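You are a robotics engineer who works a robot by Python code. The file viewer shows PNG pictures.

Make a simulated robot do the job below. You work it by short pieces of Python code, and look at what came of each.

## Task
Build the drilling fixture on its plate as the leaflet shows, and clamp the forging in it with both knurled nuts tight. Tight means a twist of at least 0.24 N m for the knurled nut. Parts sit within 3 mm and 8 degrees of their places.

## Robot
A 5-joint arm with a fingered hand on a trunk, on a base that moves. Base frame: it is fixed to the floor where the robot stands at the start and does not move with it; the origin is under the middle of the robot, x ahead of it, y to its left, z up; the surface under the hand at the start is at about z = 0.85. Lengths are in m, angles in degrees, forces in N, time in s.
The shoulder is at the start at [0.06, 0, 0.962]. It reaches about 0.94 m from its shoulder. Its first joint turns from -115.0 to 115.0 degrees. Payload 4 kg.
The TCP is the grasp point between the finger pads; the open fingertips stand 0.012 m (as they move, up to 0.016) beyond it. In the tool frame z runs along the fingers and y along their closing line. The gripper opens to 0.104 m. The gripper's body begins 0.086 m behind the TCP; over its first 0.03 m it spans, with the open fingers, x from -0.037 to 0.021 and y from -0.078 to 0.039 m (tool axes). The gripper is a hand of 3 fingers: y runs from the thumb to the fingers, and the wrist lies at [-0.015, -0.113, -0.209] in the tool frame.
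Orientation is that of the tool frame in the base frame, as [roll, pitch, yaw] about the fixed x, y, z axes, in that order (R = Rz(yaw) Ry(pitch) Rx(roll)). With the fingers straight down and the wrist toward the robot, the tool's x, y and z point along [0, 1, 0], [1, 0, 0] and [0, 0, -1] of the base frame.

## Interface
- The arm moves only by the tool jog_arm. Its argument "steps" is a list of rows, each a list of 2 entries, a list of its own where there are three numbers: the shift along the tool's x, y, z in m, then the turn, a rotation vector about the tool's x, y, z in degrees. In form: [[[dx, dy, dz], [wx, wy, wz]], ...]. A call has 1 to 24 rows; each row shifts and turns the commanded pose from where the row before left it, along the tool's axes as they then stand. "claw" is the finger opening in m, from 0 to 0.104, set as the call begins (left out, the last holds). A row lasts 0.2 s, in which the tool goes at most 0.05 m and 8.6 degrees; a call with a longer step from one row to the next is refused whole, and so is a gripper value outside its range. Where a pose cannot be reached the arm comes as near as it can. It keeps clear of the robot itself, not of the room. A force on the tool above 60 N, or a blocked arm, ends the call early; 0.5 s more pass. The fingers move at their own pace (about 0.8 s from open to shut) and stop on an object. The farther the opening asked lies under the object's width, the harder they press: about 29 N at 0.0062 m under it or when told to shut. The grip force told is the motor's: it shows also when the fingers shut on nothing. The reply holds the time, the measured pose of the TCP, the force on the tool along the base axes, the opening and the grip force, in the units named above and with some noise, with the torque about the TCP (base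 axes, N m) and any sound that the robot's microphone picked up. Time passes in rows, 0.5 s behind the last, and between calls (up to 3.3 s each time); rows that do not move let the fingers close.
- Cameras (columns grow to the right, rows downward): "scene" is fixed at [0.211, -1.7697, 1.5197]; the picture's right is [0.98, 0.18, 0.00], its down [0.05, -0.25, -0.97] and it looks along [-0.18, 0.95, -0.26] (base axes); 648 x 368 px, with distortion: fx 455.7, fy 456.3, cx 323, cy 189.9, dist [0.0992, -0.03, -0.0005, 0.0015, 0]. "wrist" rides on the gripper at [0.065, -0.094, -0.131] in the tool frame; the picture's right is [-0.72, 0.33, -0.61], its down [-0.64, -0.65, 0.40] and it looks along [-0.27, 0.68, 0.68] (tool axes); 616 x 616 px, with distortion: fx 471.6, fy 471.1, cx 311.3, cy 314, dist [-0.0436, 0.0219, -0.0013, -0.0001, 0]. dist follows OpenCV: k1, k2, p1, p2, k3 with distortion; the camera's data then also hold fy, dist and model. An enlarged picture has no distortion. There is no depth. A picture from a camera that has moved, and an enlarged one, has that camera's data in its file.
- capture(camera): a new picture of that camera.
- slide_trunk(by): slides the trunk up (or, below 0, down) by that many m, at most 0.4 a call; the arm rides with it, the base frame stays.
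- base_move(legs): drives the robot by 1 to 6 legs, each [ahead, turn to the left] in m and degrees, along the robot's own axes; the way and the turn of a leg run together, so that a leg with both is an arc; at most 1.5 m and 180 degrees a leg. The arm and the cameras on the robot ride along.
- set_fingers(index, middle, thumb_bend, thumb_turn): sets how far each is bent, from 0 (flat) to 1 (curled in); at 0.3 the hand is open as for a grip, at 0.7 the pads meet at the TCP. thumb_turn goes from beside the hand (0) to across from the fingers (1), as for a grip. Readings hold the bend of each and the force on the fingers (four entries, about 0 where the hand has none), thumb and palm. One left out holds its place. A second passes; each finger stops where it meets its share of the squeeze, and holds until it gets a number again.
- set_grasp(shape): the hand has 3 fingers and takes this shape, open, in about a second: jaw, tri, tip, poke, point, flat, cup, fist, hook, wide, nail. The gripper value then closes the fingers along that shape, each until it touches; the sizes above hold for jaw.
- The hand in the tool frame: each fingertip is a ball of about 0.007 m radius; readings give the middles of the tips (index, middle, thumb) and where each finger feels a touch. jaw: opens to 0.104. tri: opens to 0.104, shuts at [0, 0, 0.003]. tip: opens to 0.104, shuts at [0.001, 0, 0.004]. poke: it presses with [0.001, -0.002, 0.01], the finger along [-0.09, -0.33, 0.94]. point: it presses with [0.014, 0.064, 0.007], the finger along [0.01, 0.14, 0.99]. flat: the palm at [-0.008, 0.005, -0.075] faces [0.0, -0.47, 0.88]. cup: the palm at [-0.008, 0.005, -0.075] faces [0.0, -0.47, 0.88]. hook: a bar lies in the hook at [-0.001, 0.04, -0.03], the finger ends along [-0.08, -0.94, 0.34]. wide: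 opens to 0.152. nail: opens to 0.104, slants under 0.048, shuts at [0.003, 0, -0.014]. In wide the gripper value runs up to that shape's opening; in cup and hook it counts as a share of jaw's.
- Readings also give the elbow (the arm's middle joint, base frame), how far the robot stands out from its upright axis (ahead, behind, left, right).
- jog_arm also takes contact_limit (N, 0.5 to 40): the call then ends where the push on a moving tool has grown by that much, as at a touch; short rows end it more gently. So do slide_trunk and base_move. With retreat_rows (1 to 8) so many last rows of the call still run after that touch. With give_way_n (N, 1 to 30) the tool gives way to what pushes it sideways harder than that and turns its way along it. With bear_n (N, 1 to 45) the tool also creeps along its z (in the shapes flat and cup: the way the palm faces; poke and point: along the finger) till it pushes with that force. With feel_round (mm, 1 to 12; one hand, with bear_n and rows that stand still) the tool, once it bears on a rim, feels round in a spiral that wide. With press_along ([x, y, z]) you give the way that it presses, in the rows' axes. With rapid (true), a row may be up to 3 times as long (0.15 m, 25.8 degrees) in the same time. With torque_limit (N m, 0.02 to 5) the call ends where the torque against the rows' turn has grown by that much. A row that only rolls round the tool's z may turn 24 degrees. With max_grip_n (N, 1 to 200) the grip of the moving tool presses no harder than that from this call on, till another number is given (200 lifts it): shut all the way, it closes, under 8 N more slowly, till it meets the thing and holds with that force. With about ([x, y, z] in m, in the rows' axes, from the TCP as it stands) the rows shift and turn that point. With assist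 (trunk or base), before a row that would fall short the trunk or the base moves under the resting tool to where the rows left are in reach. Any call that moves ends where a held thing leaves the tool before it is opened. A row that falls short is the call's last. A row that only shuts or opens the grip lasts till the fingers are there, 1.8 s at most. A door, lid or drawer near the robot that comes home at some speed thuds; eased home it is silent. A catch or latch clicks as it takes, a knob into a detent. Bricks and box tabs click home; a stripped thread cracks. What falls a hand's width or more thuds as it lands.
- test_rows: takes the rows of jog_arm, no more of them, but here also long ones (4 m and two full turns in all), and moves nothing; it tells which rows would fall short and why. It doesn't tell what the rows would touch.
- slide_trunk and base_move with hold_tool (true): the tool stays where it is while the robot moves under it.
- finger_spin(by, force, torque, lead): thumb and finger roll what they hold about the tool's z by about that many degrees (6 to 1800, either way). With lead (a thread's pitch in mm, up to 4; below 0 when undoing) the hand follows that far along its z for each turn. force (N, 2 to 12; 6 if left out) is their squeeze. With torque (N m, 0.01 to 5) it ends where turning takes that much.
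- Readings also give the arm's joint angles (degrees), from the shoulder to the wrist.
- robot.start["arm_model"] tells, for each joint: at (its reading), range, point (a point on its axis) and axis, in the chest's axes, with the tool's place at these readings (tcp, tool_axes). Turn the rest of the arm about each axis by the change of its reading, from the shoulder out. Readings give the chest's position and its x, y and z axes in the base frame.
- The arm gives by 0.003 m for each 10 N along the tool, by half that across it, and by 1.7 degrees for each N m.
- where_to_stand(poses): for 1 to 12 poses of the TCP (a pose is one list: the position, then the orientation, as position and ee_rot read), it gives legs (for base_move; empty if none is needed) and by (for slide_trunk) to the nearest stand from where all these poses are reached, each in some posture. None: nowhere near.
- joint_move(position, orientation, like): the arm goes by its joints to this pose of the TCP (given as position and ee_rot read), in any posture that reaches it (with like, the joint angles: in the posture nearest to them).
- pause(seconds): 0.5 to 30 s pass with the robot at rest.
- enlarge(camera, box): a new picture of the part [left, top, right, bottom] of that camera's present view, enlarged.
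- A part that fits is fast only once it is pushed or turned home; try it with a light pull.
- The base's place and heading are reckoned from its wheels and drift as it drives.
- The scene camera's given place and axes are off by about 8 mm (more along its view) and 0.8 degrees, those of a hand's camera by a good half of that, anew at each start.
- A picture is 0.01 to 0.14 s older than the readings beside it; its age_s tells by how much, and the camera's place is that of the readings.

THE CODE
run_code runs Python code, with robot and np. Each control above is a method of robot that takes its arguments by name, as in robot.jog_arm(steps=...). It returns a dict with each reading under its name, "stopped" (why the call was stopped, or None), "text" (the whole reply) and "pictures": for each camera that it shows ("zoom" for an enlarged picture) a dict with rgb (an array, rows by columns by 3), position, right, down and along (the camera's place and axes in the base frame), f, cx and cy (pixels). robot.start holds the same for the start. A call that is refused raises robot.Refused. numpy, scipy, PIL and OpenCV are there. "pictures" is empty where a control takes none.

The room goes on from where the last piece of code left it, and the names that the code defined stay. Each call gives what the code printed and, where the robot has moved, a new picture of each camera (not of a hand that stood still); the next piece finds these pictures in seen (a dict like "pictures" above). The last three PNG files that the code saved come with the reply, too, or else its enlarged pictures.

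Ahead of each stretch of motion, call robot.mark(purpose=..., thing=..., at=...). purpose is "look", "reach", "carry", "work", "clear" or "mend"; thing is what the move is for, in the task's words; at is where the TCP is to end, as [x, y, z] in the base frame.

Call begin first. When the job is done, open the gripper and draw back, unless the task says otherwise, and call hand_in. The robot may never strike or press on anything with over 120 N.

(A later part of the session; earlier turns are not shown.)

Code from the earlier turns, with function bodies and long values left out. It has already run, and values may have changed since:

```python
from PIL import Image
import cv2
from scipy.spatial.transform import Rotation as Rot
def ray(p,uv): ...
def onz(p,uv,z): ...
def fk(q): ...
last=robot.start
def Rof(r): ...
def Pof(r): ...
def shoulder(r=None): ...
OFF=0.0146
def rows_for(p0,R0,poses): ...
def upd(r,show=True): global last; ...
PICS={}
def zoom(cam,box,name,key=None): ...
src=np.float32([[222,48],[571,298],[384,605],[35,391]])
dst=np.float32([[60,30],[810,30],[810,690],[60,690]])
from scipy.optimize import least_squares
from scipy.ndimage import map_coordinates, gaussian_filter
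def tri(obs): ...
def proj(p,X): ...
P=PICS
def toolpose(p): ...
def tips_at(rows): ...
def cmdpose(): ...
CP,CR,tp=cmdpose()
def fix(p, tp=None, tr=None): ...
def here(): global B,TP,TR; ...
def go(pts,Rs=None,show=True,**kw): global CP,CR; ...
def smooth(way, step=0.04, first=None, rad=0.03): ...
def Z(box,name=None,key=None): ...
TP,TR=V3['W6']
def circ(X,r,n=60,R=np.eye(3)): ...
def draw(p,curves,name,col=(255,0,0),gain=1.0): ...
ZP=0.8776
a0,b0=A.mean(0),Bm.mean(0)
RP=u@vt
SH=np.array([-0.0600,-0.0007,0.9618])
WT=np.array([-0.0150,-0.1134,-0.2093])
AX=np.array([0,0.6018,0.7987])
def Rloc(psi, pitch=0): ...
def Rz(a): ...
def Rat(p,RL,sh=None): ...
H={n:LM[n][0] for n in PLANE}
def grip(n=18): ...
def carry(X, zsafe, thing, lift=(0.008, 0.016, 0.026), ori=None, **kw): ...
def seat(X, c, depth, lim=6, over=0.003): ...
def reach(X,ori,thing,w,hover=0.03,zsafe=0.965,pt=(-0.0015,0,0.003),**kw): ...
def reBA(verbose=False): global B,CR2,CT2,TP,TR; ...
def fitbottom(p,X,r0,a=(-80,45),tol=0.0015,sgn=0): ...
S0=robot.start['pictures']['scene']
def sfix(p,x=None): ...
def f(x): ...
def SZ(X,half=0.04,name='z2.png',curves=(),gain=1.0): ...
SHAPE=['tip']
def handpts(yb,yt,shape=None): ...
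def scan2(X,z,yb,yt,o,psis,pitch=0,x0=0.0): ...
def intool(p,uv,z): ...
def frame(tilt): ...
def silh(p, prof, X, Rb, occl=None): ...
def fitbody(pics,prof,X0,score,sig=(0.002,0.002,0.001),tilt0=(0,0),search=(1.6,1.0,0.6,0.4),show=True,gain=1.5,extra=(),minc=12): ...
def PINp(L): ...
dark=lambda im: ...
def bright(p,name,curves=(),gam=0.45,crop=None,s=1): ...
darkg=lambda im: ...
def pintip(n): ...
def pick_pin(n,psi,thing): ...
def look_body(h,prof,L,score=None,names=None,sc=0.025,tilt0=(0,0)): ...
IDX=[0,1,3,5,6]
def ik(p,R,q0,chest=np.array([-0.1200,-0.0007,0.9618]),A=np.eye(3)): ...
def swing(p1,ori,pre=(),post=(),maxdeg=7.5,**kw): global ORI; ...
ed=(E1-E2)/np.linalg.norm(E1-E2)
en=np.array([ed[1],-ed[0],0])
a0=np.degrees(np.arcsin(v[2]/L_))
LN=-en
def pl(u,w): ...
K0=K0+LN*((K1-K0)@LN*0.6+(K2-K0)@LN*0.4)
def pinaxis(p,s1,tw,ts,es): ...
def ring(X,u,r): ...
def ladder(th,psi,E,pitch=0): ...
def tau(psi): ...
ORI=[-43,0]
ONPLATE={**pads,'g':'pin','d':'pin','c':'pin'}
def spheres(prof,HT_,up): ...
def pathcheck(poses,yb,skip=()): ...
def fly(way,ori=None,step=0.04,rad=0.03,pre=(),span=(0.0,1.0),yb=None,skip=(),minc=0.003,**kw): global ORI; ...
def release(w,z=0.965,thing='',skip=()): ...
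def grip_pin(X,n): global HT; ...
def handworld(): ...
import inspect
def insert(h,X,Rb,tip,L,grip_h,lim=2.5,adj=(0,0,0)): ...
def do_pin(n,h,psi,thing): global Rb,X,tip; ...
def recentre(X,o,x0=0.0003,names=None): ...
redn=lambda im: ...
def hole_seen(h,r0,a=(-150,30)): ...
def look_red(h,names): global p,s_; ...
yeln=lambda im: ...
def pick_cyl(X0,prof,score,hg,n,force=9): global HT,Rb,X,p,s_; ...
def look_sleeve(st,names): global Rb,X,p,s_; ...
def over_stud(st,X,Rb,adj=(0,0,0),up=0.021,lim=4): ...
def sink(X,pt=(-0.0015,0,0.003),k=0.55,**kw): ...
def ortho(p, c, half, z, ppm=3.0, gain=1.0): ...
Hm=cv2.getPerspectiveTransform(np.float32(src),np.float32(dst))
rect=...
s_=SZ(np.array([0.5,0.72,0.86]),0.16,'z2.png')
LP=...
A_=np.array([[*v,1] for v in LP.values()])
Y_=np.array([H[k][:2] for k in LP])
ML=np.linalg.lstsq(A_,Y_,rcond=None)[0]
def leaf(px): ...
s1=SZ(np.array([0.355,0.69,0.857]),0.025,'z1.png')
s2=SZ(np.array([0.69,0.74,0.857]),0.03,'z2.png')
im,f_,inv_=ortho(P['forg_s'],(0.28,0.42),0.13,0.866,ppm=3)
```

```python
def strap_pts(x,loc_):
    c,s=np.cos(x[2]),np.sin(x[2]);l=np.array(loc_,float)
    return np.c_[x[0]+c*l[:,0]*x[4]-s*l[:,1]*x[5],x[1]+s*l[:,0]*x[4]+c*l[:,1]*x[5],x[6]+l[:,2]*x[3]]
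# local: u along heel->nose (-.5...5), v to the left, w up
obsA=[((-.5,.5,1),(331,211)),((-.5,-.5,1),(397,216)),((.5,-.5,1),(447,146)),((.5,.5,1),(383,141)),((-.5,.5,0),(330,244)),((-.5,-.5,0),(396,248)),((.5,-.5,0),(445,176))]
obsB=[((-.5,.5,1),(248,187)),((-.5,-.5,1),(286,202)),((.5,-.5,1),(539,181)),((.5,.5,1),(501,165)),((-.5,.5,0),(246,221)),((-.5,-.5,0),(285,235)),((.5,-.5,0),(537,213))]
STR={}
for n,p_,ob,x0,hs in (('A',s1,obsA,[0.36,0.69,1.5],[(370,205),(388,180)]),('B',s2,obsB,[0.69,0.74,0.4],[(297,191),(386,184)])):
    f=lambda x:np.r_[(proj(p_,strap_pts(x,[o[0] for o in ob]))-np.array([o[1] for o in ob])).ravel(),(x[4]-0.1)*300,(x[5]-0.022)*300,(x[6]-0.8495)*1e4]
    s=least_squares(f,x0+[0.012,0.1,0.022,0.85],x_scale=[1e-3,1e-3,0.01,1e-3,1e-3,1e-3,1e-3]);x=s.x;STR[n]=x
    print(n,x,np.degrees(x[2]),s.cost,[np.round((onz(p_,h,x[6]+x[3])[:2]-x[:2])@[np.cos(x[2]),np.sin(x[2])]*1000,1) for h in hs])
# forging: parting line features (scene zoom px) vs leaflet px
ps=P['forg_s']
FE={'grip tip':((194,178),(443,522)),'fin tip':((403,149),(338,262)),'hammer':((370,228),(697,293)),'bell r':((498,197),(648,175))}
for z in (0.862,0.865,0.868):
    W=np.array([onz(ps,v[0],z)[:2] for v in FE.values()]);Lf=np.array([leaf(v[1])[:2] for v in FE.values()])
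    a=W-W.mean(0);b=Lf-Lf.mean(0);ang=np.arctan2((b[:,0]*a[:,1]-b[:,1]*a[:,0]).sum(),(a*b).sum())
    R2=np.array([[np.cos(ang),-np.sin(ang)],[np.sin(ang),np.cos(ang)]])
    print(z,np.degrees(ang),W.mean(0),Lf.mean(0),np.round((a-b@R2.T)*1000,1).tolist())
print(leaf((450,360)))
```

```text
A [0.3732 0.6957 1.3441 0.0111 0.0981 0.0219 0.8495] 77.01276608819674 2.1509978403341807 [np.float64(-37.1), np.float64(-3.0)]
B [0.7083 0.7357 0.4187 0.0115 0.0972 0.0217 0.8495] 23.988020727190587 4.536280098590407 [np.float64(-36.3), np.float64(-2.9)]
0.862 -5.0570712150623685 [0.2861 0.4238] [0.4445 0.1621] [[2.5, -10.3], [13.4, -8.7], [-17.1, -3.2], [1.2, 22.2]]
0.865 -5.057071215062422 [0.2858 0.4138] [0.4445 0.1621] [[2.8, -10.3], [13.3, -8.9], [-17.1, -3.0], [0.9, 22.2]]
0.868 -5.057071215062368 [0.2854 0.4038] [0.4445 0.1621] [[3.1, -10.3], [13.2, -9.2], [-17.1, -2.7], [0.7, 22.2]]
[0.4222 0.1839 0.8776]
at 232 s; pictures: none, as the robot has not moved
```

```python
pa=sfix(zoom('scene',[255,190,560,368],'z1.png'));P['under']=pa
pb=sfix(zoom('scene',[290,195,420,275],'z2.png'));P['chest']=pb
pc=sfix(zoom('scene',[360,180,500,340],'z3.png'));P['leg']=pc
print(robot.start.keys())
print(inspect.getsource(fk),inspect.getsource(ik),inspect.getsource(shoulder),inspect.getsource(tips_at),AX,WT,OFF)
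```

```text
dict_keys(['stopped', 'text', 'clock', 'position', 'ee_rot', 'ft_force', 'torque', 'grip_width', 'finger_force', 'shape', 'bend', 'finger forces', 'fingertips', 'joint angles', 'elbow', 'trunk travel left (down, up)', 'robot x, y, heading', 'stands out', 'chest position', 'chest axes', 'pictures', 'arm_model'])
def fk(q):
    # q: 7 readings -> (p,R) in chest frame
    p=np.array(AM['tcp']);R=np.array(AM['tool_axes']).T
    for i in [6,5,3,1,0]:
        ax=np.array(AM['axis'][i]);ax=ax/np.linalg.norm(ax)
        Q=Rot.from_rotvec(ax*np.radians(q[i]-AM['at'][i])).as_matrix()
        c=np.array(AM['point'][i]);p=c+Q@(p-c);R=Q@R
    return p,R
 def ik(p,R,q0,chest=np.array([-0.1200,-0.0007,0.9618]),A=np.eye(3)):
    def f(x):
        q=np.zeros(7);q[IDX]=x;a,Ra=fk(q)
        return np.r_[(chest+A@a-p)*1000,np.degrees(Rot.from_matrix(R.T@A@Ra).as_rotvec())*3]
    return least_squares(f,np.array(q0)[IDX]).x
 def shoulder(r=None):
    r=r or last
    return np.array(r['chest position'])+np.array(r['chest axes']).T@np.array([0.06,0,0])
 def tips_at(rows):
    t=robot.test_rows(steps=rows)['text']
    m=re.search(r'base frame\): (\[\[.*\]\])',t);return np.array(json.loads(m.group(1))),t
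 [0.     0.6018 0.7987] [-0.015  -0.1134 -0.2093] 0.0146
at 232 s; pictures: z1.png, z2.png, z3.png
```

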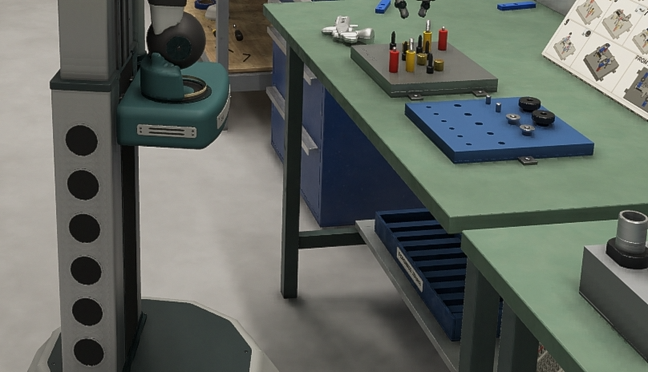

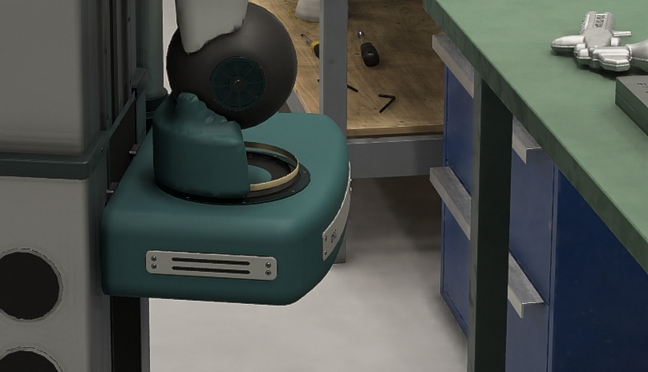

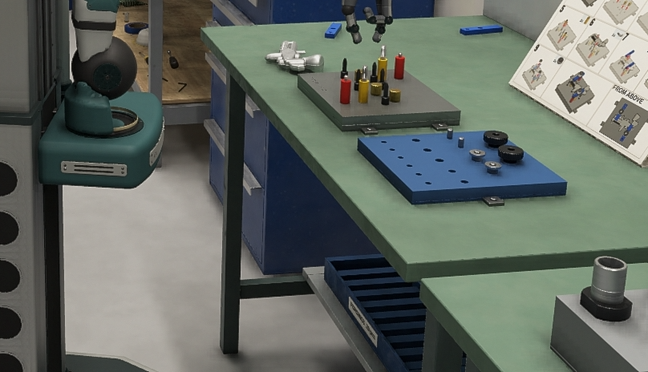

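```python
nn=np.array([0.9588,0.2841]);uu=np.array([-0.2841,0.9588]);O2=np.array([-0.06,0.0])
ds=lambda X:np.array([(np.array(X)[:2]-O2)@nn,(np.array(X)[:2]-O2)@uu])
xy=lambda d,s:O2+d*nn+s*uu
def onplane(p,uv,n,c):
    o,d=ray(p,uv);return o+d*(c-o@n)/(d@n)
for n,p_,uv,z in [('leg foot l',pc,(222,351),0),('leg foot r',pc,(238,353),0),('cab corner',pc,(264,273),0),('cab far',pc,(210,215),0),('table corner left',pc,(201,28),0.85),('table corner right',pc,(407,264),0.85),('bench2 corner',pc,(420,279),0.85),('table back left',P['straps_s'],(513,163),0.85),('leaflet corner',P['straps_s'],(561,293),0.85)]:
    X_=onz(p_,uv,z);print(n,X_,ds(X_))
U3=np.r_[uu,0];sl=ds(onz(pc,(230,352),0))[1]
for n,uv in [('bar at leg top',(239,281)),('bar at leg bot',(239,298)),('shelf corner',(302,268)),('bins corner',(325,258))]:
    X_=onplane(pc,uv,U3,O2@uu+sl);print(n,X_,ds(X_))
for w in (0.12,0.15,0.18):
    print(w,[np.round(onplane(pb,uv,np.array([0,1,0]),-w),3).tolist() for uv in [(103,295),(300,304),(305,215),(108,205)]],[np.round(onplane(pb,uv,np.array([0,1,0]),w),3).tolist() for uv in [(330,113)]],onplane(pb,(351,190),np.array([0,1,0]),0))
for z in (0.2,0.25,0.3,0.35): print(z,[np.round(onz(pa,uv,z),3).tolist() for uv in [(143,298),(192,303),(232,322),(253,350),(55,330),(30,368)]])
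```

```text
leg foot l [0.1324 0.6822 0.    ] [0.3783 0.5994]
leg foot r [0.1731 0.679  0.    ] [0.4164 0.5848]
cab corner [0.2357 1.1148 0.    ] [0.6003 0.9849]
cab far [ 0.0585  1.488  -0.    ] [0.5363 1.393 ]
table corner left [0.0662 0.7011 0.85  ] [0.3201 0.6364]
table corner right [ 0.406  -0.4465  0.85  ] [ 0.32   -0.5605]
bench2 corner [ 0.4175 -0.4855  0.85  ] [ 0.3199 -0.6012]
table back left [0.7442 0.9019 0.85  ] [1.0273 0.6363]
leaflet corner [0.6936 0.3572 0.85  ] [0.824  0.1284]
bar at leg top [0.1709 0.686  0.1992] [0.4163 0.5921]
bar at leg bot [0.172  0.6863 0.1517] [0.4174 0.5921]
shelf corner [0.3261 0.732  0.2229] [0.5782 0.5921]
bins corner [0.3825 0.7487 0.2462] [0.637  0.5921]
0.12 [[-0.156, -0.12, 0.79], [0.014, -0.12, 0.792], [0.018, -0.12, 0.872], [-0.15, -0.12, 0.873]] [[0.014, 0.12, 0.881]] [0.0451 0.     0.8507]
0.15 [[-0.15, -0.15, 0.803], [0.017, -0.15, 0.805], [0.021, -0.15, 0.884], [-0.143, -0.15, 0.884]] [[0.011, 0.15, 0.871]] [0.0451 0.     0.8507]
0.18 [[-0.143, -0.18, 0.816], [0.021, -0.18, 0.818], [0.025, -0.18, 0.896], [-0.137, -0.18, 0.896]] [[0.008, 0.18, 0.861]] [0.0451 0.     0.8507]
0.2 [[-0.195, 0.299, 0.2], [-0.073, 0.295, 0.2], [0.031, 0.23, 0.2], [0.087, 0.129, 0.2], [-0.374, 0.137, 0.2], [-0.391, -0.009, 0.2]]
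0.25 [[-0.18, 0.221, 0.25], [-0.062, 0.217, 0.25], [0.037, 0.154, 0.25], [0.092, 0.057, 0.25], [-0.352, 0.064, 0.25], [-0.368, -0.076, 0.25]]
0.3 [[-0.165, 0.142, 0.3], [-0.052, 0.139, 0.3], [0.044, 0.078, 0.3], [0.097, -0.015, 0.3], [-0.33, -0.008, 0.3], [-0.345, -0.143, 0.3]]
0.35 [[-0.149, 0.064, 0.35], [-0.041, 0.061, 0.35], [0.051, 0.003, 0.35], [0.101, -0.087, 0.35], [-0.308, -0.08, 0.35], [-0.323, -0.21, 0.35]]
at 232 s; pictures: none, as the robot has not moved
```

```python
def stance(dsh,ssh,h,dz=0):
    # shoulder at bench coords, heading h (deg from the bench normal)
    yaw=np.radians(h+16.5);sh=np.r_[xy(dsh,ssh),0.9618+dz];A=Rz(yaw)
    return sh,sh-A@[0.06,0,0],A
def jt(X,RL,st,q0=(90,10,0,100,0,30,0)):
    sh,ch,A=st;R=Rat(X,RL,sh);q=ik(np.array(X),R,q0,ch,A);qq=np.zeros(7);qq[IDX]=q;a,Ra=fk(qq)
    return np.round(q,1),round(float(np.linalg.norm(ch+A@a-X))*1000,1),round(float(np.degrees(np.arctan2(R[1,1],R[0,1])))-16.5,1)
W3=lambda d,s,z:np.r_[xy(d,s),z]
print('F pick',jt(W3(0.451,0.325,0.865),Rloc(0),stance(0.024,0.479,80)))
print('F place',jt(W3(0.514,0.04,0.912),Rloc(0),stance(-0.054,0.04,80)))
print('A pick',jt(W3(0.613,0.544,0.862),Rloc(11),stance(0.119,-0.034,85,0.1),(40,60,0,40,0,50,0)))
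Rrev=lambda psi:Rz(np.pi)@Rloc(psi)
print('A place',jt(W3(0.552,0.112,0.932),Rrev(11),stance(0.119,0.196,85,0.1),(90,20,0,70,0,100,170)))
print('A hover',jt(W3(0.552,0.112,0.975),Rrev(11),stance(0.119,0.196,85,0.1),(90,20,0,70,0,100,170)))
print('B pick',jt(W3(0.946,0.488,0.862),Rloc(0),stance(0.16,0.385,75,0.1),(70,70,0,30,0,50,0)))
for dz in (0.1,0.0,-0.1):print('B place',jt(W3(0.474,-0.01,0.932),Rloc(0),stance(0.055,-0.01,75,dz)))
print(last['joint angles'],IDX)
```

```text
F pick (array([101.7,   4.2, 130.6,   8.2,  -0. ]), 0.0, -21.7)
F place (array([ 81.5,  16.7, 105.1,  21.2,  -0. ]), 0.0, -1.5)
A pick (array([ 36. ,  60.1,  56.8,  25.3, -13.8]), 0.0, 60.0)
A place (array([ 95.2,  38.1,  85.3,  94.3, 166.2]), 0.0, -179.2)
A hover (array([ 95.2,  35. ,  83.2,  99.7, 166.2]), 0.0, -179.2)
B pick (array([68.6, 69.3, 38.9, 34.8, -0. ]), 0.0, 6.4)
B place (array([ 77.1,   3.5, 138.6,   0.9,  -0. ]), 0.0, -2.0)
B place (array([ 77.1,  -8.4, 131.4,  20. ,  -0. ]), 0.0, -2.0)
B place (array([ 77.1, -14.1, 119.6,  37.5,  -0. ]), 0.0, -2.0)
[-14.4, -4.0, 0.0, 115.2, 0.0, 31.5, -10.2] [0, 1, 3, 5, 6]
at 232 s; pictures: none, as the robot has not moved
```

```python
CORR=[np.eye(3),np.zeros(3)]
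def toW(r):
    Q,t=CORR;r=dict(r);r['raw']={k:r[k] for k in ('position','ee_rot','chest position','chest axes')}
    r['position']=np.round(Q@r['position']+t,4).tolist();r['chest position']=(Q@r['chest position']+t).tolist()
    r['chest axes']=(Q@np.array(r['chest axes']).T).T.tolist()
    r['ee_rot']=np.round(Rot.from_matrix(Q@Rot.from_euler('xyz',r['ee_rot'],degrees=True).as_matrix()).as_euler('xyz',degrees=True),2).tolist()
    return r
_upd0=upd;_tp0=toolpose;_cmd0=cmdpose
def upd(r,show=True): return _upd0(toW(r),show)
def toolpose(p):
    a,R=_tp0(p);return CORR[0]@a+CORR[1],CORR[0]@R
def cmdpose():
    p,R,t=_cmd0();return CORR[0]@p+CORR[1],CORR[0]@R,t
def correct(yaw,shift,about):
    # world-frame correction of all robot quantities
    global CP,CR,TP,TR,SH,last,B
    Q=Rz(yaw);about=np.r_[about[:2],0];t=about-Q@about+np.r_[shift[:2],0]
    CORR[0],CORR[1]=Q@CORR[0],Q@CORR[1]+t
    CP,CR,TP,TR,SH=Q@CP+t,Q@CR,Q@TP+t,Q@TR,Q@SH+t
    last=toW({**last,**last['raw']});B=fix(B)
def synced(r):
    global CP,CR,SH
    upd(r);here();CP,CR,_=cmdpose();SH=shoulder()
    A=np.array(last['chest axes']).T
    print('   odo',last['robot x, y, heading'],'chest',np.round(last['chest position'],4),round(np.degrees(np.arctan2(A[1,0],A[0,0])),2),'shoulder ds',ds(SH),'q',last['joint angles'])
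    print('   cmd-meas',np.round((CP-TP)*1000,1),np.round(np.degrees(Rot.from_matrix(Rat(CP,Rloc(*ORI)).T@CR).as_rotvec()),2))
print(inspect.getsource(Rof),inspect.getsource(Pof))
FG=np.array([0.280,0.425,0.865])
robot.mark(purpose='reach',thing='forging',at=FG.tolist())
synced(robot.base_move(legs=[[0,96.5],[0.41,0]]))
```

```text
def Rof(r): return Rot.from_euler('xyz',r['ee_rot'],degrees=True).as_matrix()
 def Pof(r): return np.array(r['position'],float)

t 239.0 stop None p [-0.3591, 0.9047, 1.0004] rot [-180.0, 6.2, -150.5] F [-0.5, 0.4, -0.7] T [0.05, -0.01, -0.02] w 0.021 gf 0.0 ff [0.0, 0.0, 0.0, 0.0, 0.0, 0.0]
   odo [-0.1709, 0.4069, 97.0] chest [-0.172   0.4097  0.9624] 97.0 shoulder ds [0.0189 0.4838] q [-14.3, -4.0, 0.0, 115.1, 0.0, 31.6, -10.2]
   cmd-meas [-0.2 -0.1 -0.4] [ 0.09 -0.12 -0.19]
at 239 s; pictures: scene, wrist
```

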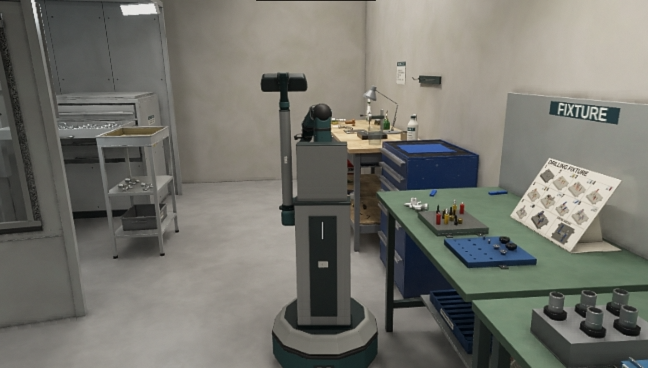

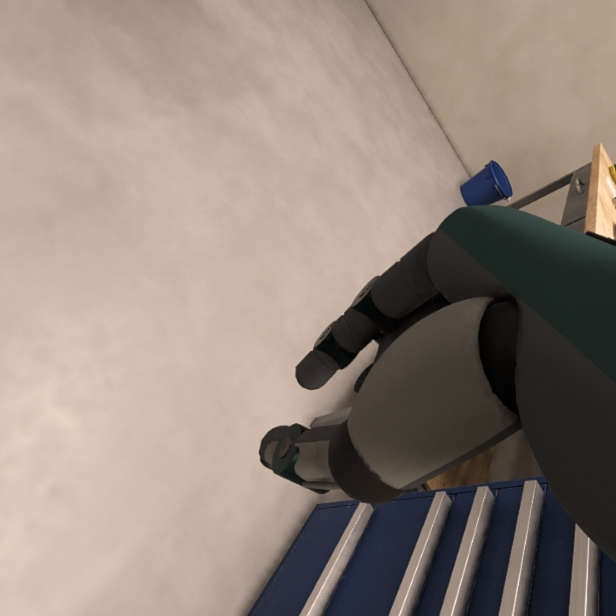

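```python
upd(robot.set_grasp(shape='jaw'),False);SHAPE[0]='jaw';here()
def arcpath(p1,ori=None,zmid=None,maxdeg=7.6,maxstep=0.045,pre=(),post=(),RLf=None):
    # joint-like path: azimuth and radius interpolated about the shoulder
    ori=ORI if ori is None else ori;RLf=RLf or (lambda t:Rloc(*(np.array(ORI)*(1-t)+np.array(ori)*t)))
    st=np.array(pre[-1] if len(pre) else CP);p1=np.array(p1,float)
    a=[np.arctan2(*(q_-SH)[1::-1]) for q_ in (st,p1)];a[1]=a[0]+(a[1]-a[0]+np.pi)%(2*np.pi)-np.pi
    rr=[np.linalg.norm((q_-SH)[:2]) for q_ in (st,p1)]
    for n in range(1,60):
        ts=np.arange(1,n+1)/n;ps=[]
        for t in ts:
            z=st[2]+(p1[2]-st[2])*t
            if zmid is not None: z=np.interp(t,[0,0.25,0.75,1],[st[2],zmid,zmid,p1[2]])
            aa=a[0]+(a[1]-a[0])*t;r_=rr[0]+(rr[1]-rr[0])*t;ps.append(np.array([SH[0]+r_*np.cos(aa),SH[1]+r_*np.sin(aa),z]))
        Rs=[Rat(q_,RLf(t)) for q_,t in zip(ps,ts)]
        rows=rows_for(st,Rat(st,RLf(0)),list(zip(ps,Rs)))
        if max(np.linalg.norm(r[1]) for r in rows)<maxdeg and max(np.linalg.norm(r[0]) for r in rows)<maxstep: break
    return list(pre)+ps+list(post),[Rat(q_,RLf(0)) for q_ in pre]+Rs+[Rat(q_,RLf(1)) for q_ in post]
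def run(ps,Rs,ori=None,**kw):
    global ORI
    t=robot.test_rows(steps=rows_for(CP,CR,list(zip(ps,Rs))))['text'];assert t.startswith('every row'),t
    r=go(ps,Rs,**kw)
    if ori is not None: ORI=list(ori)
    return r
ps,Rs=arcpath([0.282,0.415,0.975],[0,0],zmid=1.0);print(len(ps))
run(ps,Rs,[0,0]);print(last['fingertips'],last['joint angles'])
P['F1']=B
```

```text
22
t 245.6 stop None p [0.2831, 0.4148, 0.9752] rot [179.9, 0.2, 81.6] F [-0.8, -0.3, 0.0] T [-0.02, 0.0, -0.01] w 0.0985 gf 0.1 ff [0.1, 0.0, 0.0, 0.1, 0.0, 0.0]
   at [0.283  0.4152 0.9752] cmd [0.282 0.415 0.975] err mm [1.  0.2 0.2] rot err [-0.08 -0.09 -0.16]
[[0.0057, 0.0573, 0.0031], [-0.0116, 0.0582, 0.0031], [-0.0002, -0.0587, 0.0014]] [105.5, -3.7, 0.0, 119.3, 0.0, 27.3, -0.1]
at 246 s; pictures: scene, wrist
```

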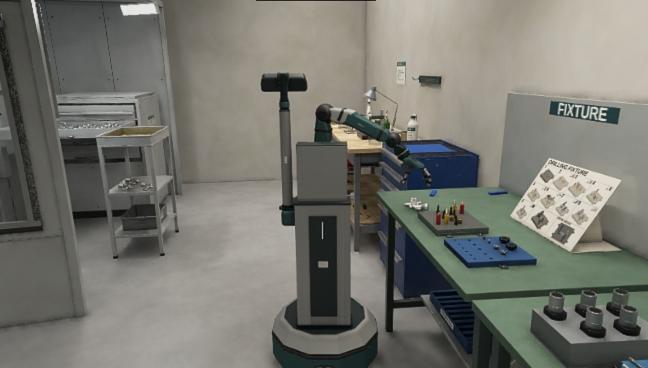

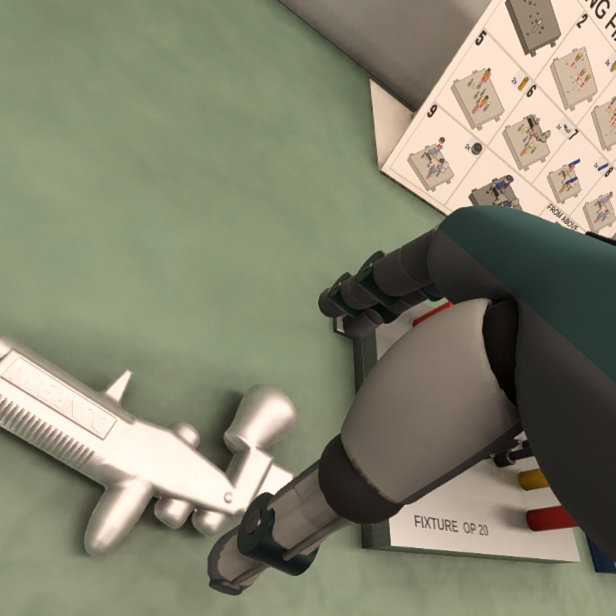

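```python
PC=[np.r_[K0[:2]-nn*a_-uu*b_,ZP] for a_,b_ in ((0,0),(0.215,0),(0.215,0.25),(0,0.25))]
print(PC)
cur=[np.array(PC+[PC[0]])]+[circ(H['a'],0.009),circ(H['st1'],0.0085),circ(H['h'],0.007)]
cur[0]=np.vstack([np.linspace(a_,b_,20) for a_,b_ in zip(cur[0][:-1],cur[0][1:])])
p=Z([330,330,616,616],None,'F1pl');draw(p,cur,'z1.png',col=(0,0,255))
p=Z([0,290,326,616],'z2.png','F1z')
tb=TP+np.array(last['fingertips'])@TR.T
s_=SZ(TP-[0,0,0.04],0.11,'z3.png',[ring(t,np.array(sfix(S0)['along']),0.007) for t in tb]);P['F1s']=s_
```

```text
[array([0.4861, 0.3382, 0.8776]), array([0.2799, 0.2771, 0.8776]), array([0.351 , 0.0374, 0.8776]), array([0.5571, 0.0985, 0.8776])]
at 246 s; pictures: z1.png, z2.png, z3.png
```

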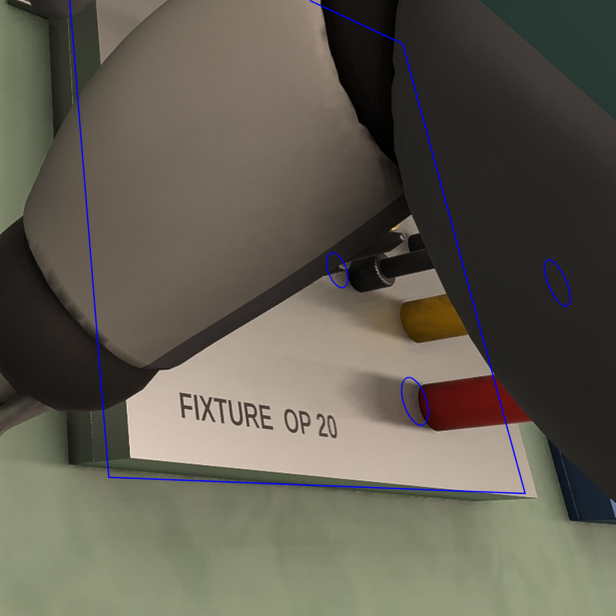

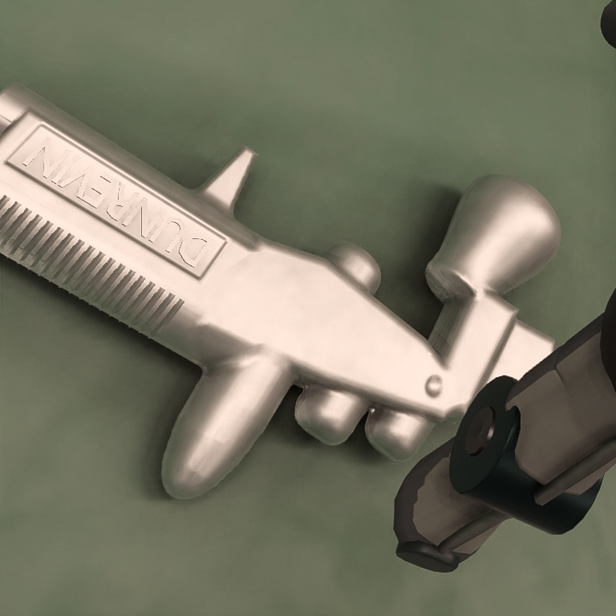

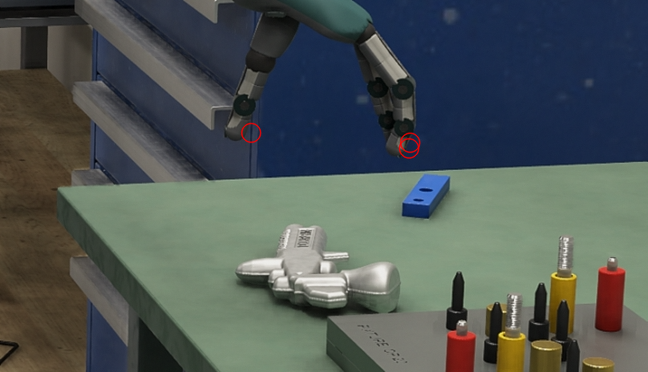

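```python
def edgepts(p,A,Bp,n=40,tol=6,sgn=0,t0=0.03,t1=0.97,minc=6):
    # subpixel edge points near the image segment A-B
    A,Bp=np.array(A,float),np.array(Bp,float);d=(Bp-A)/np.linalg.norm(Bp-A);N=np.array([-d[1],d[0]])
    img=gaussian_filter(p['rgb'].astype(float),(0.8,0.8,0));ts=np.arange(-tol,tol+0.01,0.25);out=[]
    for t in np.linspace(t0,t1,n):
        q=A+(Bp-A)*t+np.outer(ts,N)
        v=np.stack([map_coordinates(img[...,c],[q[:,1],q[:,0]],order=1,mode='nearest') for c in range(3)],-1)
        g=np.gradient(v,axis=0)*4;g=np.linalg.norm(g,axis=1) if sgn==0 else sgn*g.sum(1)
        j=g.argmax()
        if g[j]>minc and 0<j<len(ts)-1: out.append(q[j])
    return np.array(out)
p=P['F1pl']
e1=np.array([onz(p,q,ZP) for q in edgepts(p,(131,458),(537,497),tol=4)])
e2=np.array([onz(p,q,ZP) for q in np.vstack([edgepts(p,(127,402),(131,458),n=15,tol=4),edgepts(p,(97,5),(100,55),n=10,tol=4)])])
e3=np.array([onz(p,q,ZP) for q in edgepts(p,(521,430),(537,497),n=15,tol=4)])
for e in (e1,e2,e3):
    q=np.array([ds(x) for x in e]);print(np.round(q[::3]*1000,1).tolist())
print([ds(c) for c in PC])
```

```text
[[410.0, 153.4], [409.6, 140.3], [409.3, 126.5], [408.7, 112.1], [408.3, 97.0], [407.9, 81.2], [407.6, 64.5], [406.8, 47.1], [406.5, 28.6], [406.1, 9.1], [405.3, -11.3], [404.7, -32.9], [404.1, -55.9], [403.4, -80.2]]
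[[425.2, 158.9], [421.9, 159.0], [418.8, 159.0], [415.6, 159.1], [412.5, 159.1], [567.2, 155.1], [560.4, 155.0], [553.7, 155.0], [547.0, 155.5]]
[[428.8, -91.6], [423.4, -91.4], [418.1, -91.8], [412.7, -91.3], [407.5, -91.3]]
[array([0.6196, 0.1691]), array([0.4046, 0.1691]), array([ 0.4046, -0.0809]), array([ 0.6196, -0.0809])]
at 246 s; pictures: none, as the robot has not moved
```

```python
print([ds(leaf(q)) for q in [(60,30),(60,690),(808,690),(808,30)]])
DN,SL,SR=0.4052,0.1695,-0.0805
def reg(obs,about=None):
    # obs: list of (measured world points, function giving residual in m)
    about=TP.copy() if about is None else about
    def f(x):
        Q=Rz(np.radians(x[2]));return np.concatenate([fn((pts-about)@Q.T+about+[x[0]/1000,x[1]/1000,0])*1000 for pts,fn in obs])
    s=least_squares(f,np.zeros(3),loss='soft_l1',f_scale=0.3);print('reg',np.round(s.x,2),'rms',np.round(np.sqrt(np.mean(f(s.x)**2)),2))
    return s.x
D_=lambda X:(X[:,:2]-O2)@nn;S_=lambda X:(X[:,:2]-O2)@uu
x=reg([(e1,lambda X:D_(X)-DN),(e2,lambda X:S_(X)-SL),(e3,lambda X:S_(X)-SR)])
correct(np.radians(x[2]),x[:2]/1000,TP.copy())
for k in ('F1pl','F1z','F1'):P[k]=fix(P[k])
draw(P['F1pl'],cur,'z1.png',col=(0,0,255))
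tb=TP+np.array(last['fingertips'])@TR.T
s_=SZ(TP-[0,0,0.04],0.11,'z3.png',[ring(t,np.array(sfix(S0)['along']),0.007) for t in tb])
print(TP,ds(SH))
im,f_,inv_=ortho(P['F1z'],(0.28,0.42),0.11,0.864,ppm=3.6)
Image.fromarray(im).save('z2.png')
```

```text
[array([0.621 , 0.1696]), array([0.4078, 0.1694]), array([ 0.4082, -0.0803]), array([ 0.6213, -0.08  ])]
reg [-11.64   8.37   1.58] rms 0.19
[0.2714 0.4235 0.9752] [0.0053 0.4833]
at 246 s; pictures: z1.png, z3.png, z2.png
```

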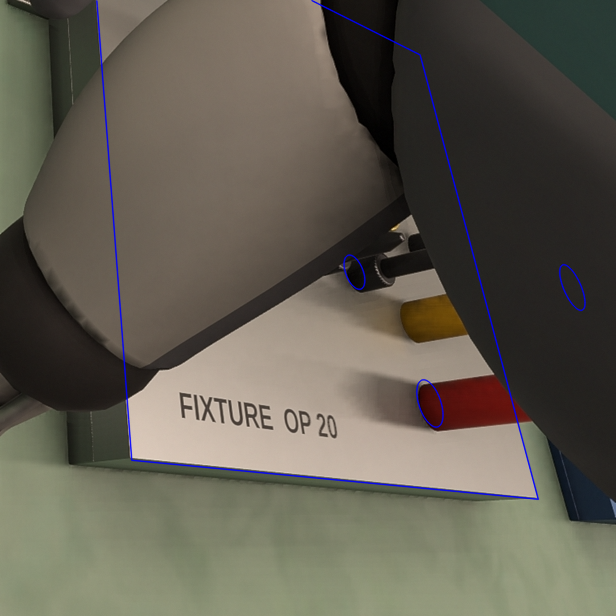

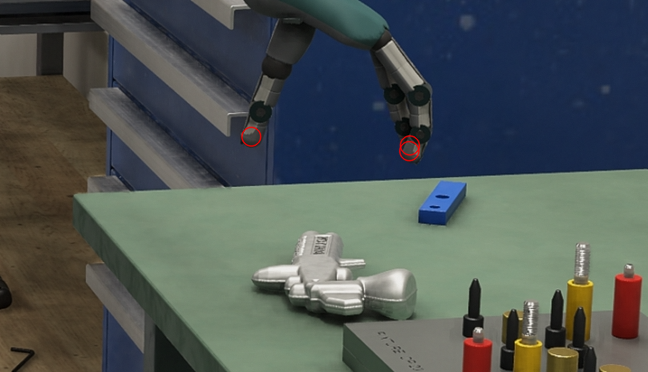

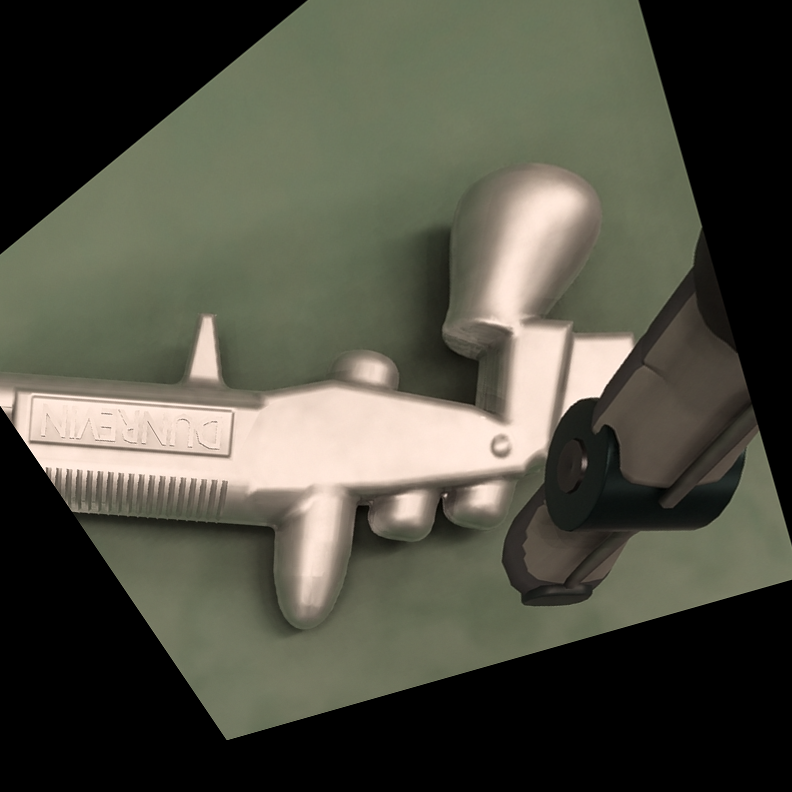

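```python
correct(0,0.0025*nn,TP.copy());DN=0.4078
for k in ('F1pl','F1z','F1'):P[k]=fix(P[k])
s_=SZ(np.array([0.272,0.44,0.865]),0.03,None or 'z1.png');P['F1s']=s_
Image.fromarray(cv2.resize(s_['rgb'],None,fx=1.6,fy=1.6,interpolation=cv2.INTER_CUBIC)).save('z1.png')
p=Z([60,400,240,580],None,'F1y');bright(p,'z2.png',gam=1.3)
p=Z([0,320,160,480],None,'F1x');bright(p,'z3.png',gam=1.6)
```

```text
at 246 s; pictures: z1.png, z2.png, z3.png
```

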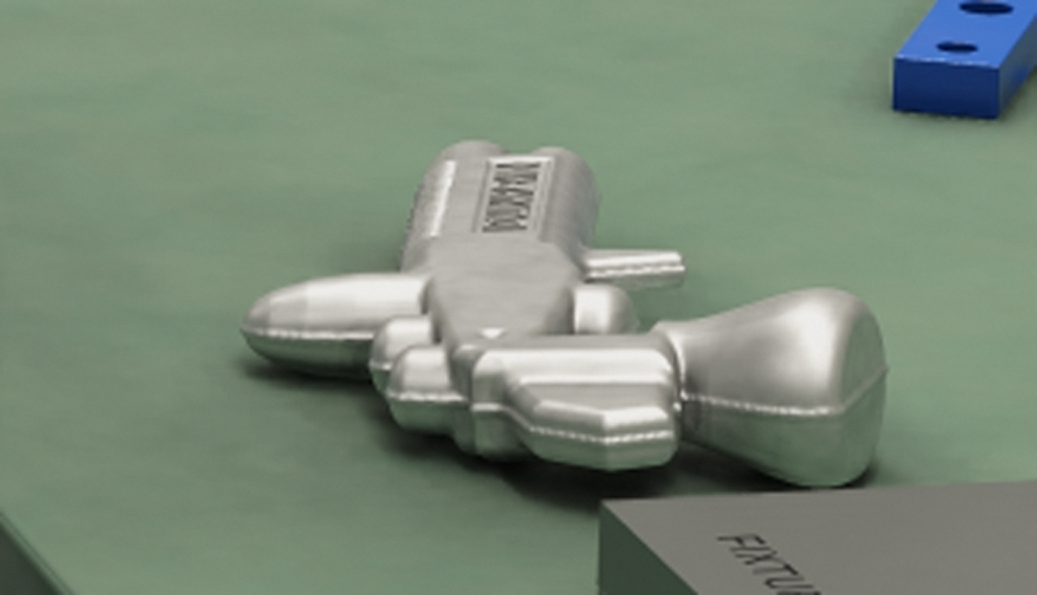

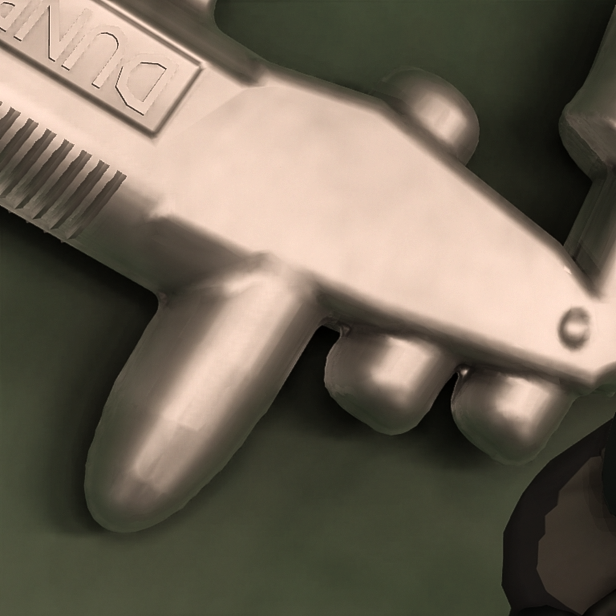

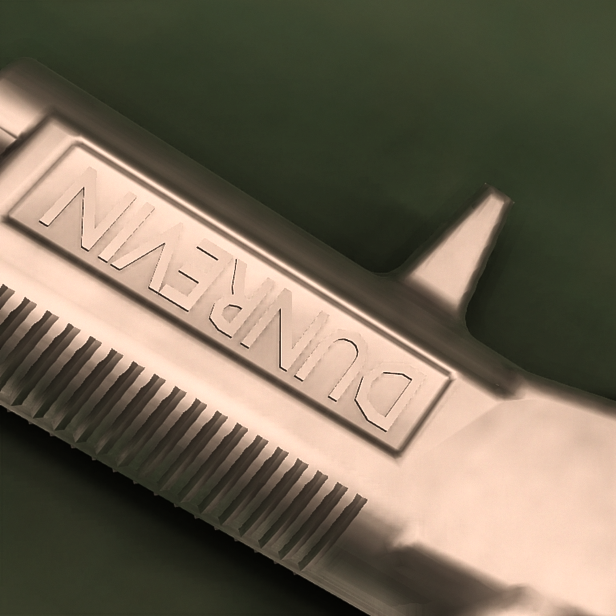

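```python
S_1=P['F1s'];k=lambda u,v:((u+0.5)/1.6-0.5,(v+0.5)/1.6-0.5)
FT={}
for n,(pw,uw,us) in {'lab1':('F1x',(78,141),k(552,156)),'lab2':('F1x',(6,218),k(489,158)),'lab3':('F1x',(456,376),k(541,238)),'lab4':('F1x',(397,457),k(472,236)),'fin':('F1x',(499,197),k(681,254)),'dimple':('F1y',(575,326),k(492,334)),'grip':('F1y',(108,522),k(242,331))}.items():
    X_,e=tri([(P[pw],uw),(S_1,us)]);FT[n]=X_;print(n,X_,np.round(np.array(e)*1000,1))
# parting-line heights from the scene picture, using xy from the wrist top view
for n,us,y in [('grip side',k(330,337),0.428),('head tip',k(610,438),0.357),('bell',k(760,405),0.372),('fin',k(640,269),0.471)]:
    print(n,onplane(S_1,us,np.array([0,1,0]),y))
```

```text
lab1 [0.278  0.5208 0.8736] [0.6 0.6]
lab2 [0.2659 0.5217 0.8726] [0.9 0.9]
lab3 [0.2748 0.4667 0.8721] [0.5 0.5]
lab4 [0.2619 0.468  0.8718] [0.9 0.9]
fin [0.3021 0.4734 0.8678] [0.5 0.5]
dimple [0.2647 0.3959 0.8734] [0.9 0.9]
grip [0.2181 0.4452 0.8574] [1.2 1.2]
grip side [0.2338 0.428  0.8617]
head tip [0.2853 0.357  0.8652]
bell [0.3132 0.372  0.8681]
fin [0.2938 0.471  0.865 ]
at 246 s; pictures: none, as the robot has not moved
```

```python
GT=np.array([0.2182,0.4454,0.8595]);BO=np.array([0.2934,0.4297,0.8645])
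def forg_pose(GT,BO):
    e=(BO-GT);e[2]=0;e/=np.linalg.norm(e)
    th=GT-e*0.007;th[2]=0.8605;fm=BO+e*0.0045;fm[2]=0.8635
    tt=np.array([0,-0.0445,0.0045]);tf=np.array([-0.0028,0.044,0.006])
    def f(x):
        R=Rat(x[:3],Rloc(x[3],x[4]));return np.r_[x[:3]+R@tt-th,x[:3]+R@tf-fm]*1000
    s=least_squares(f,np.r_[(th+fm)/2,0,0],x_scale=[1e-3]*3+[1,1]);print(s.x,np.round(s.fun,2));return s.x[:3],list(s.x[3:])
g,ori=forg_pose(GT,BO)
robot.mark(purpose='reach',thing='forging',at=g.tolist())
pts=smooth([CP,[g[0],g[1],0.935],g+[0,0,0.034]],0.025)
Rs=[Rat(q_,Rloc(*(np.array(ori)*(i+1)/len(pts)))) for i,q_ in enumerate(pts)]
run(pts,Rs,ori,claw=0.086);print(last['fingertips'])
tb=TP+np.array(last['fingertips'])@TR.T
P['F2']=B
draw(B,[ring(X_,np.array(B['along']),0.001) for X_ in list(FT.values())+[GT,BO]],'z1.png')
s_=SZ(TP-[0,0,0.02],0.04,'z2.png',[ring(t,np.array(sfix(S0)['along']),0.007) for t in tb])
```

```text
[ 0.2547  0.4389  0.8673 -4.2588 -3.0242] [-0.09  0.02 -0.    0.09 -0.02  0.  ]
t 247.2 stop None p [0.2557, 0.4381, 0.9007] rot [176.9, -3.2, 80.28] F [0.0, 0.1, 0.0] T [0.01, 0.0, 0.0] w 0.088 gf 0.0 ff [0.0, 0.0, 0.0, 0.1, 0.1, 0.0]
   at [0.2555 0.4376 0.9019] cmd [0.2547 0.4389 0.9013] err mm [ 0.8 -1.2  0.6] rot err [-0.06 -0.21 -0.15]
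[[0.0063, 0.0492, 0.0054], [-0.0104, 0.0497, 0.0045], [0.0005, -0.0516, 0.0028]]
at 247 s; pictures: scene, wrist, z1.png, z2.png
```

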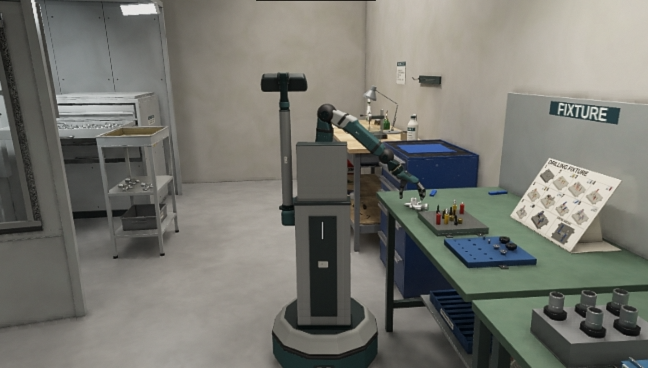

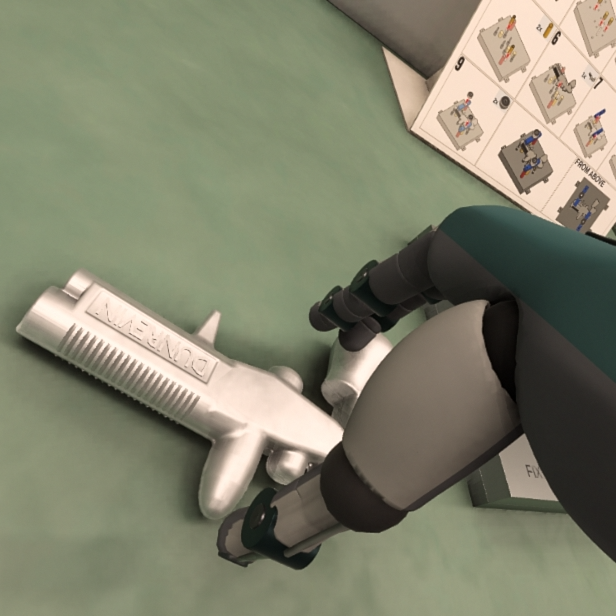

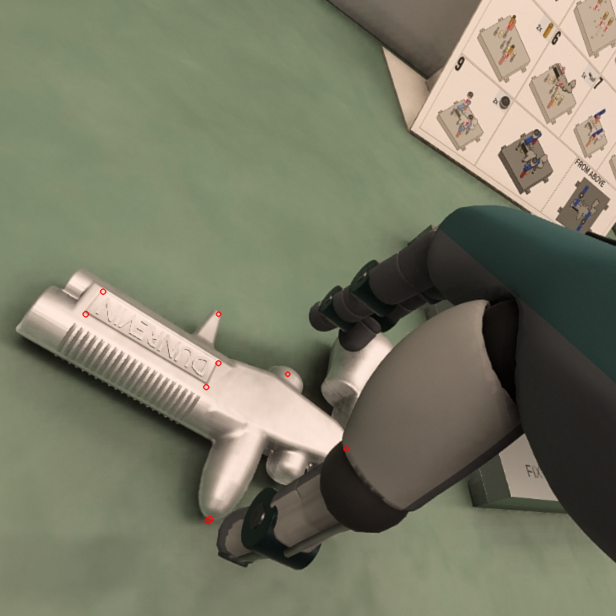

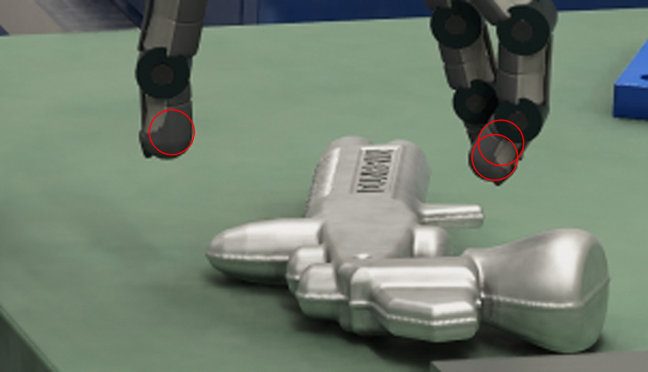

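```python
p=Z([160,320,380,540],None,'F2z');Z([0,250,260,510],None,'F2x')
out=[]
for z in (0.8595,0.8655):
    im,f_,inv_=ortho(P['F2z'],(0.256,0.437),0.06,z,ppm=5)
    im=im.copy()
    for t in tb: cv2.circle(im,tuple(np.round(f_(t)[0]).astype(int)),35,(255,0,0),1,cv2.LINE_AA)
    for t in (GT,BO): cv2.circle(im,tuple(np.round(f_(t)[0]).astype(int)),3,(0,0,255),1,cv2.LINE_AA)
    out.append(im)
Image.fromarray(np.hstack(out)).save('z1.png')
bright(P['F2x'],'z2.png',gam=1.5)
```

```text
at 247 s; pictures: z1.png, z2.png
```

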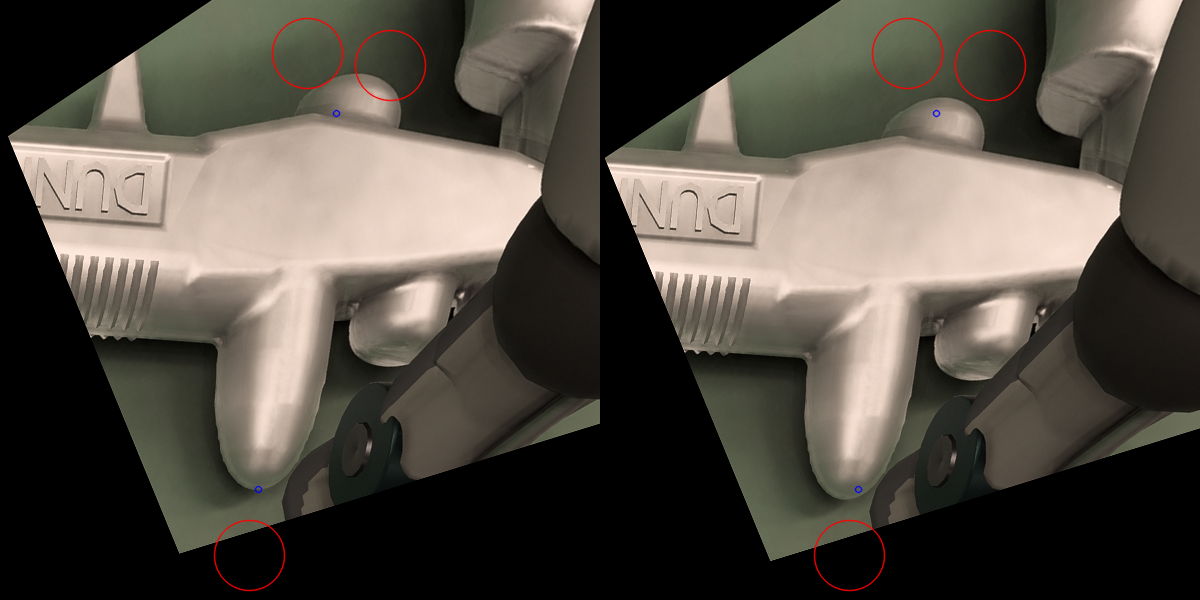

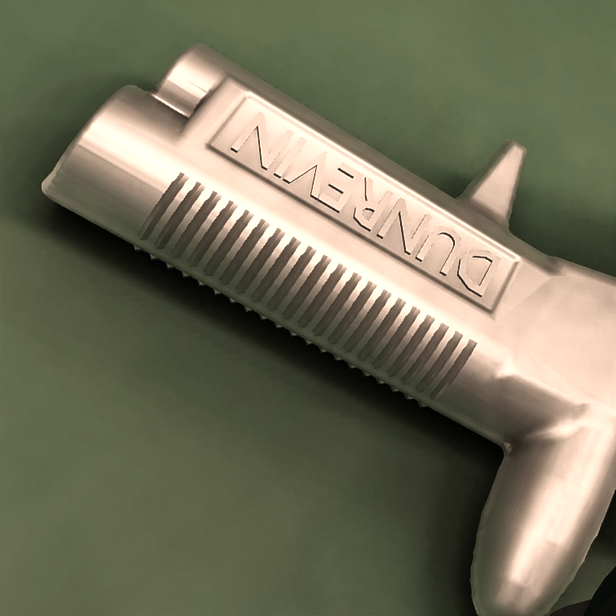

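```python
ori=[-5.6,-3.0]
tgt=np.r_[TP[:2]+[0.0008,0.0002],0.8662]-(TP-CP)*[0.5,0.5,0.9]
pts=[CP+(tgt-CP)*np.array([min(1,t*2),min(1,t*2),t]) for t in (0.3,0.6,0.85,1.0)]
Rs=[Rat(q_,Rloc(*ori)) for q_ in pts]
run(pts,Rs,ori,contact_limit=3);print(last['fingertips'],last.get('touch'))
def forg_view():
    global tb
    tb=TP+np.array(last['fingertips'])@TR.T
    p=Z([160,300,400,540],None,'F3z');out=[]
    for z in (0.8595,0.8655):
        im,f_,inv_=ortho(p,(0.256,0.437),0.06,z,ppm=5);im=im.copy()
        for t in tb: cv2.circle(im,tuple(np.round(f_(t)[0]).astype(int)),35,(255,0,0),1,cv2.LINE_AA)
        for t in (GT,BO): cv2.circle(im,tuple(np.round(f_(t)[0]).astype(int)),3,(0,0,255),1,cv2.LINE_AA)
        out.append(im)
    Image.fromarray(np.hstack(out)).save('z1.png');print(tb)
    SZ(TP+[0.01,0,0.005],0.035,'z2.png',[ring(t,np.array(sfix(S0)['along']),0.007) for t in tb])
forg_view()
```

```text
t 249.3 stop None p [0.2577, 0.4399, 0.8651] rot [176.9, -4.4, 78.88] F [-0.1, 0.2, 0.3] T [0.0, -0.01, 0.01] w 0.088 gf 0.1 ff [0.0, 0.1, 0.1, 0.0, 0.0, 0.1]
   at [0.2567 0.4395 0.8659] cmd [0.2559 0.4385 0.8657] err mm [0.8 1.  0.2] rot err [-0.11 -0.05 -0.21]
[[0.0063, 0.0492, 0.0054], [-0.0104, 0.0497, 0.0045], [0.0005, -0.0516, 0.0028]] None
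[[0.3065 0.4363 0.8637]
 [0.3037 0.4198 0.8633]
 [0.2065 0.4503 0.8603]]
at 249 s; pictures: scene, wrist, z1.png, z2.png
```

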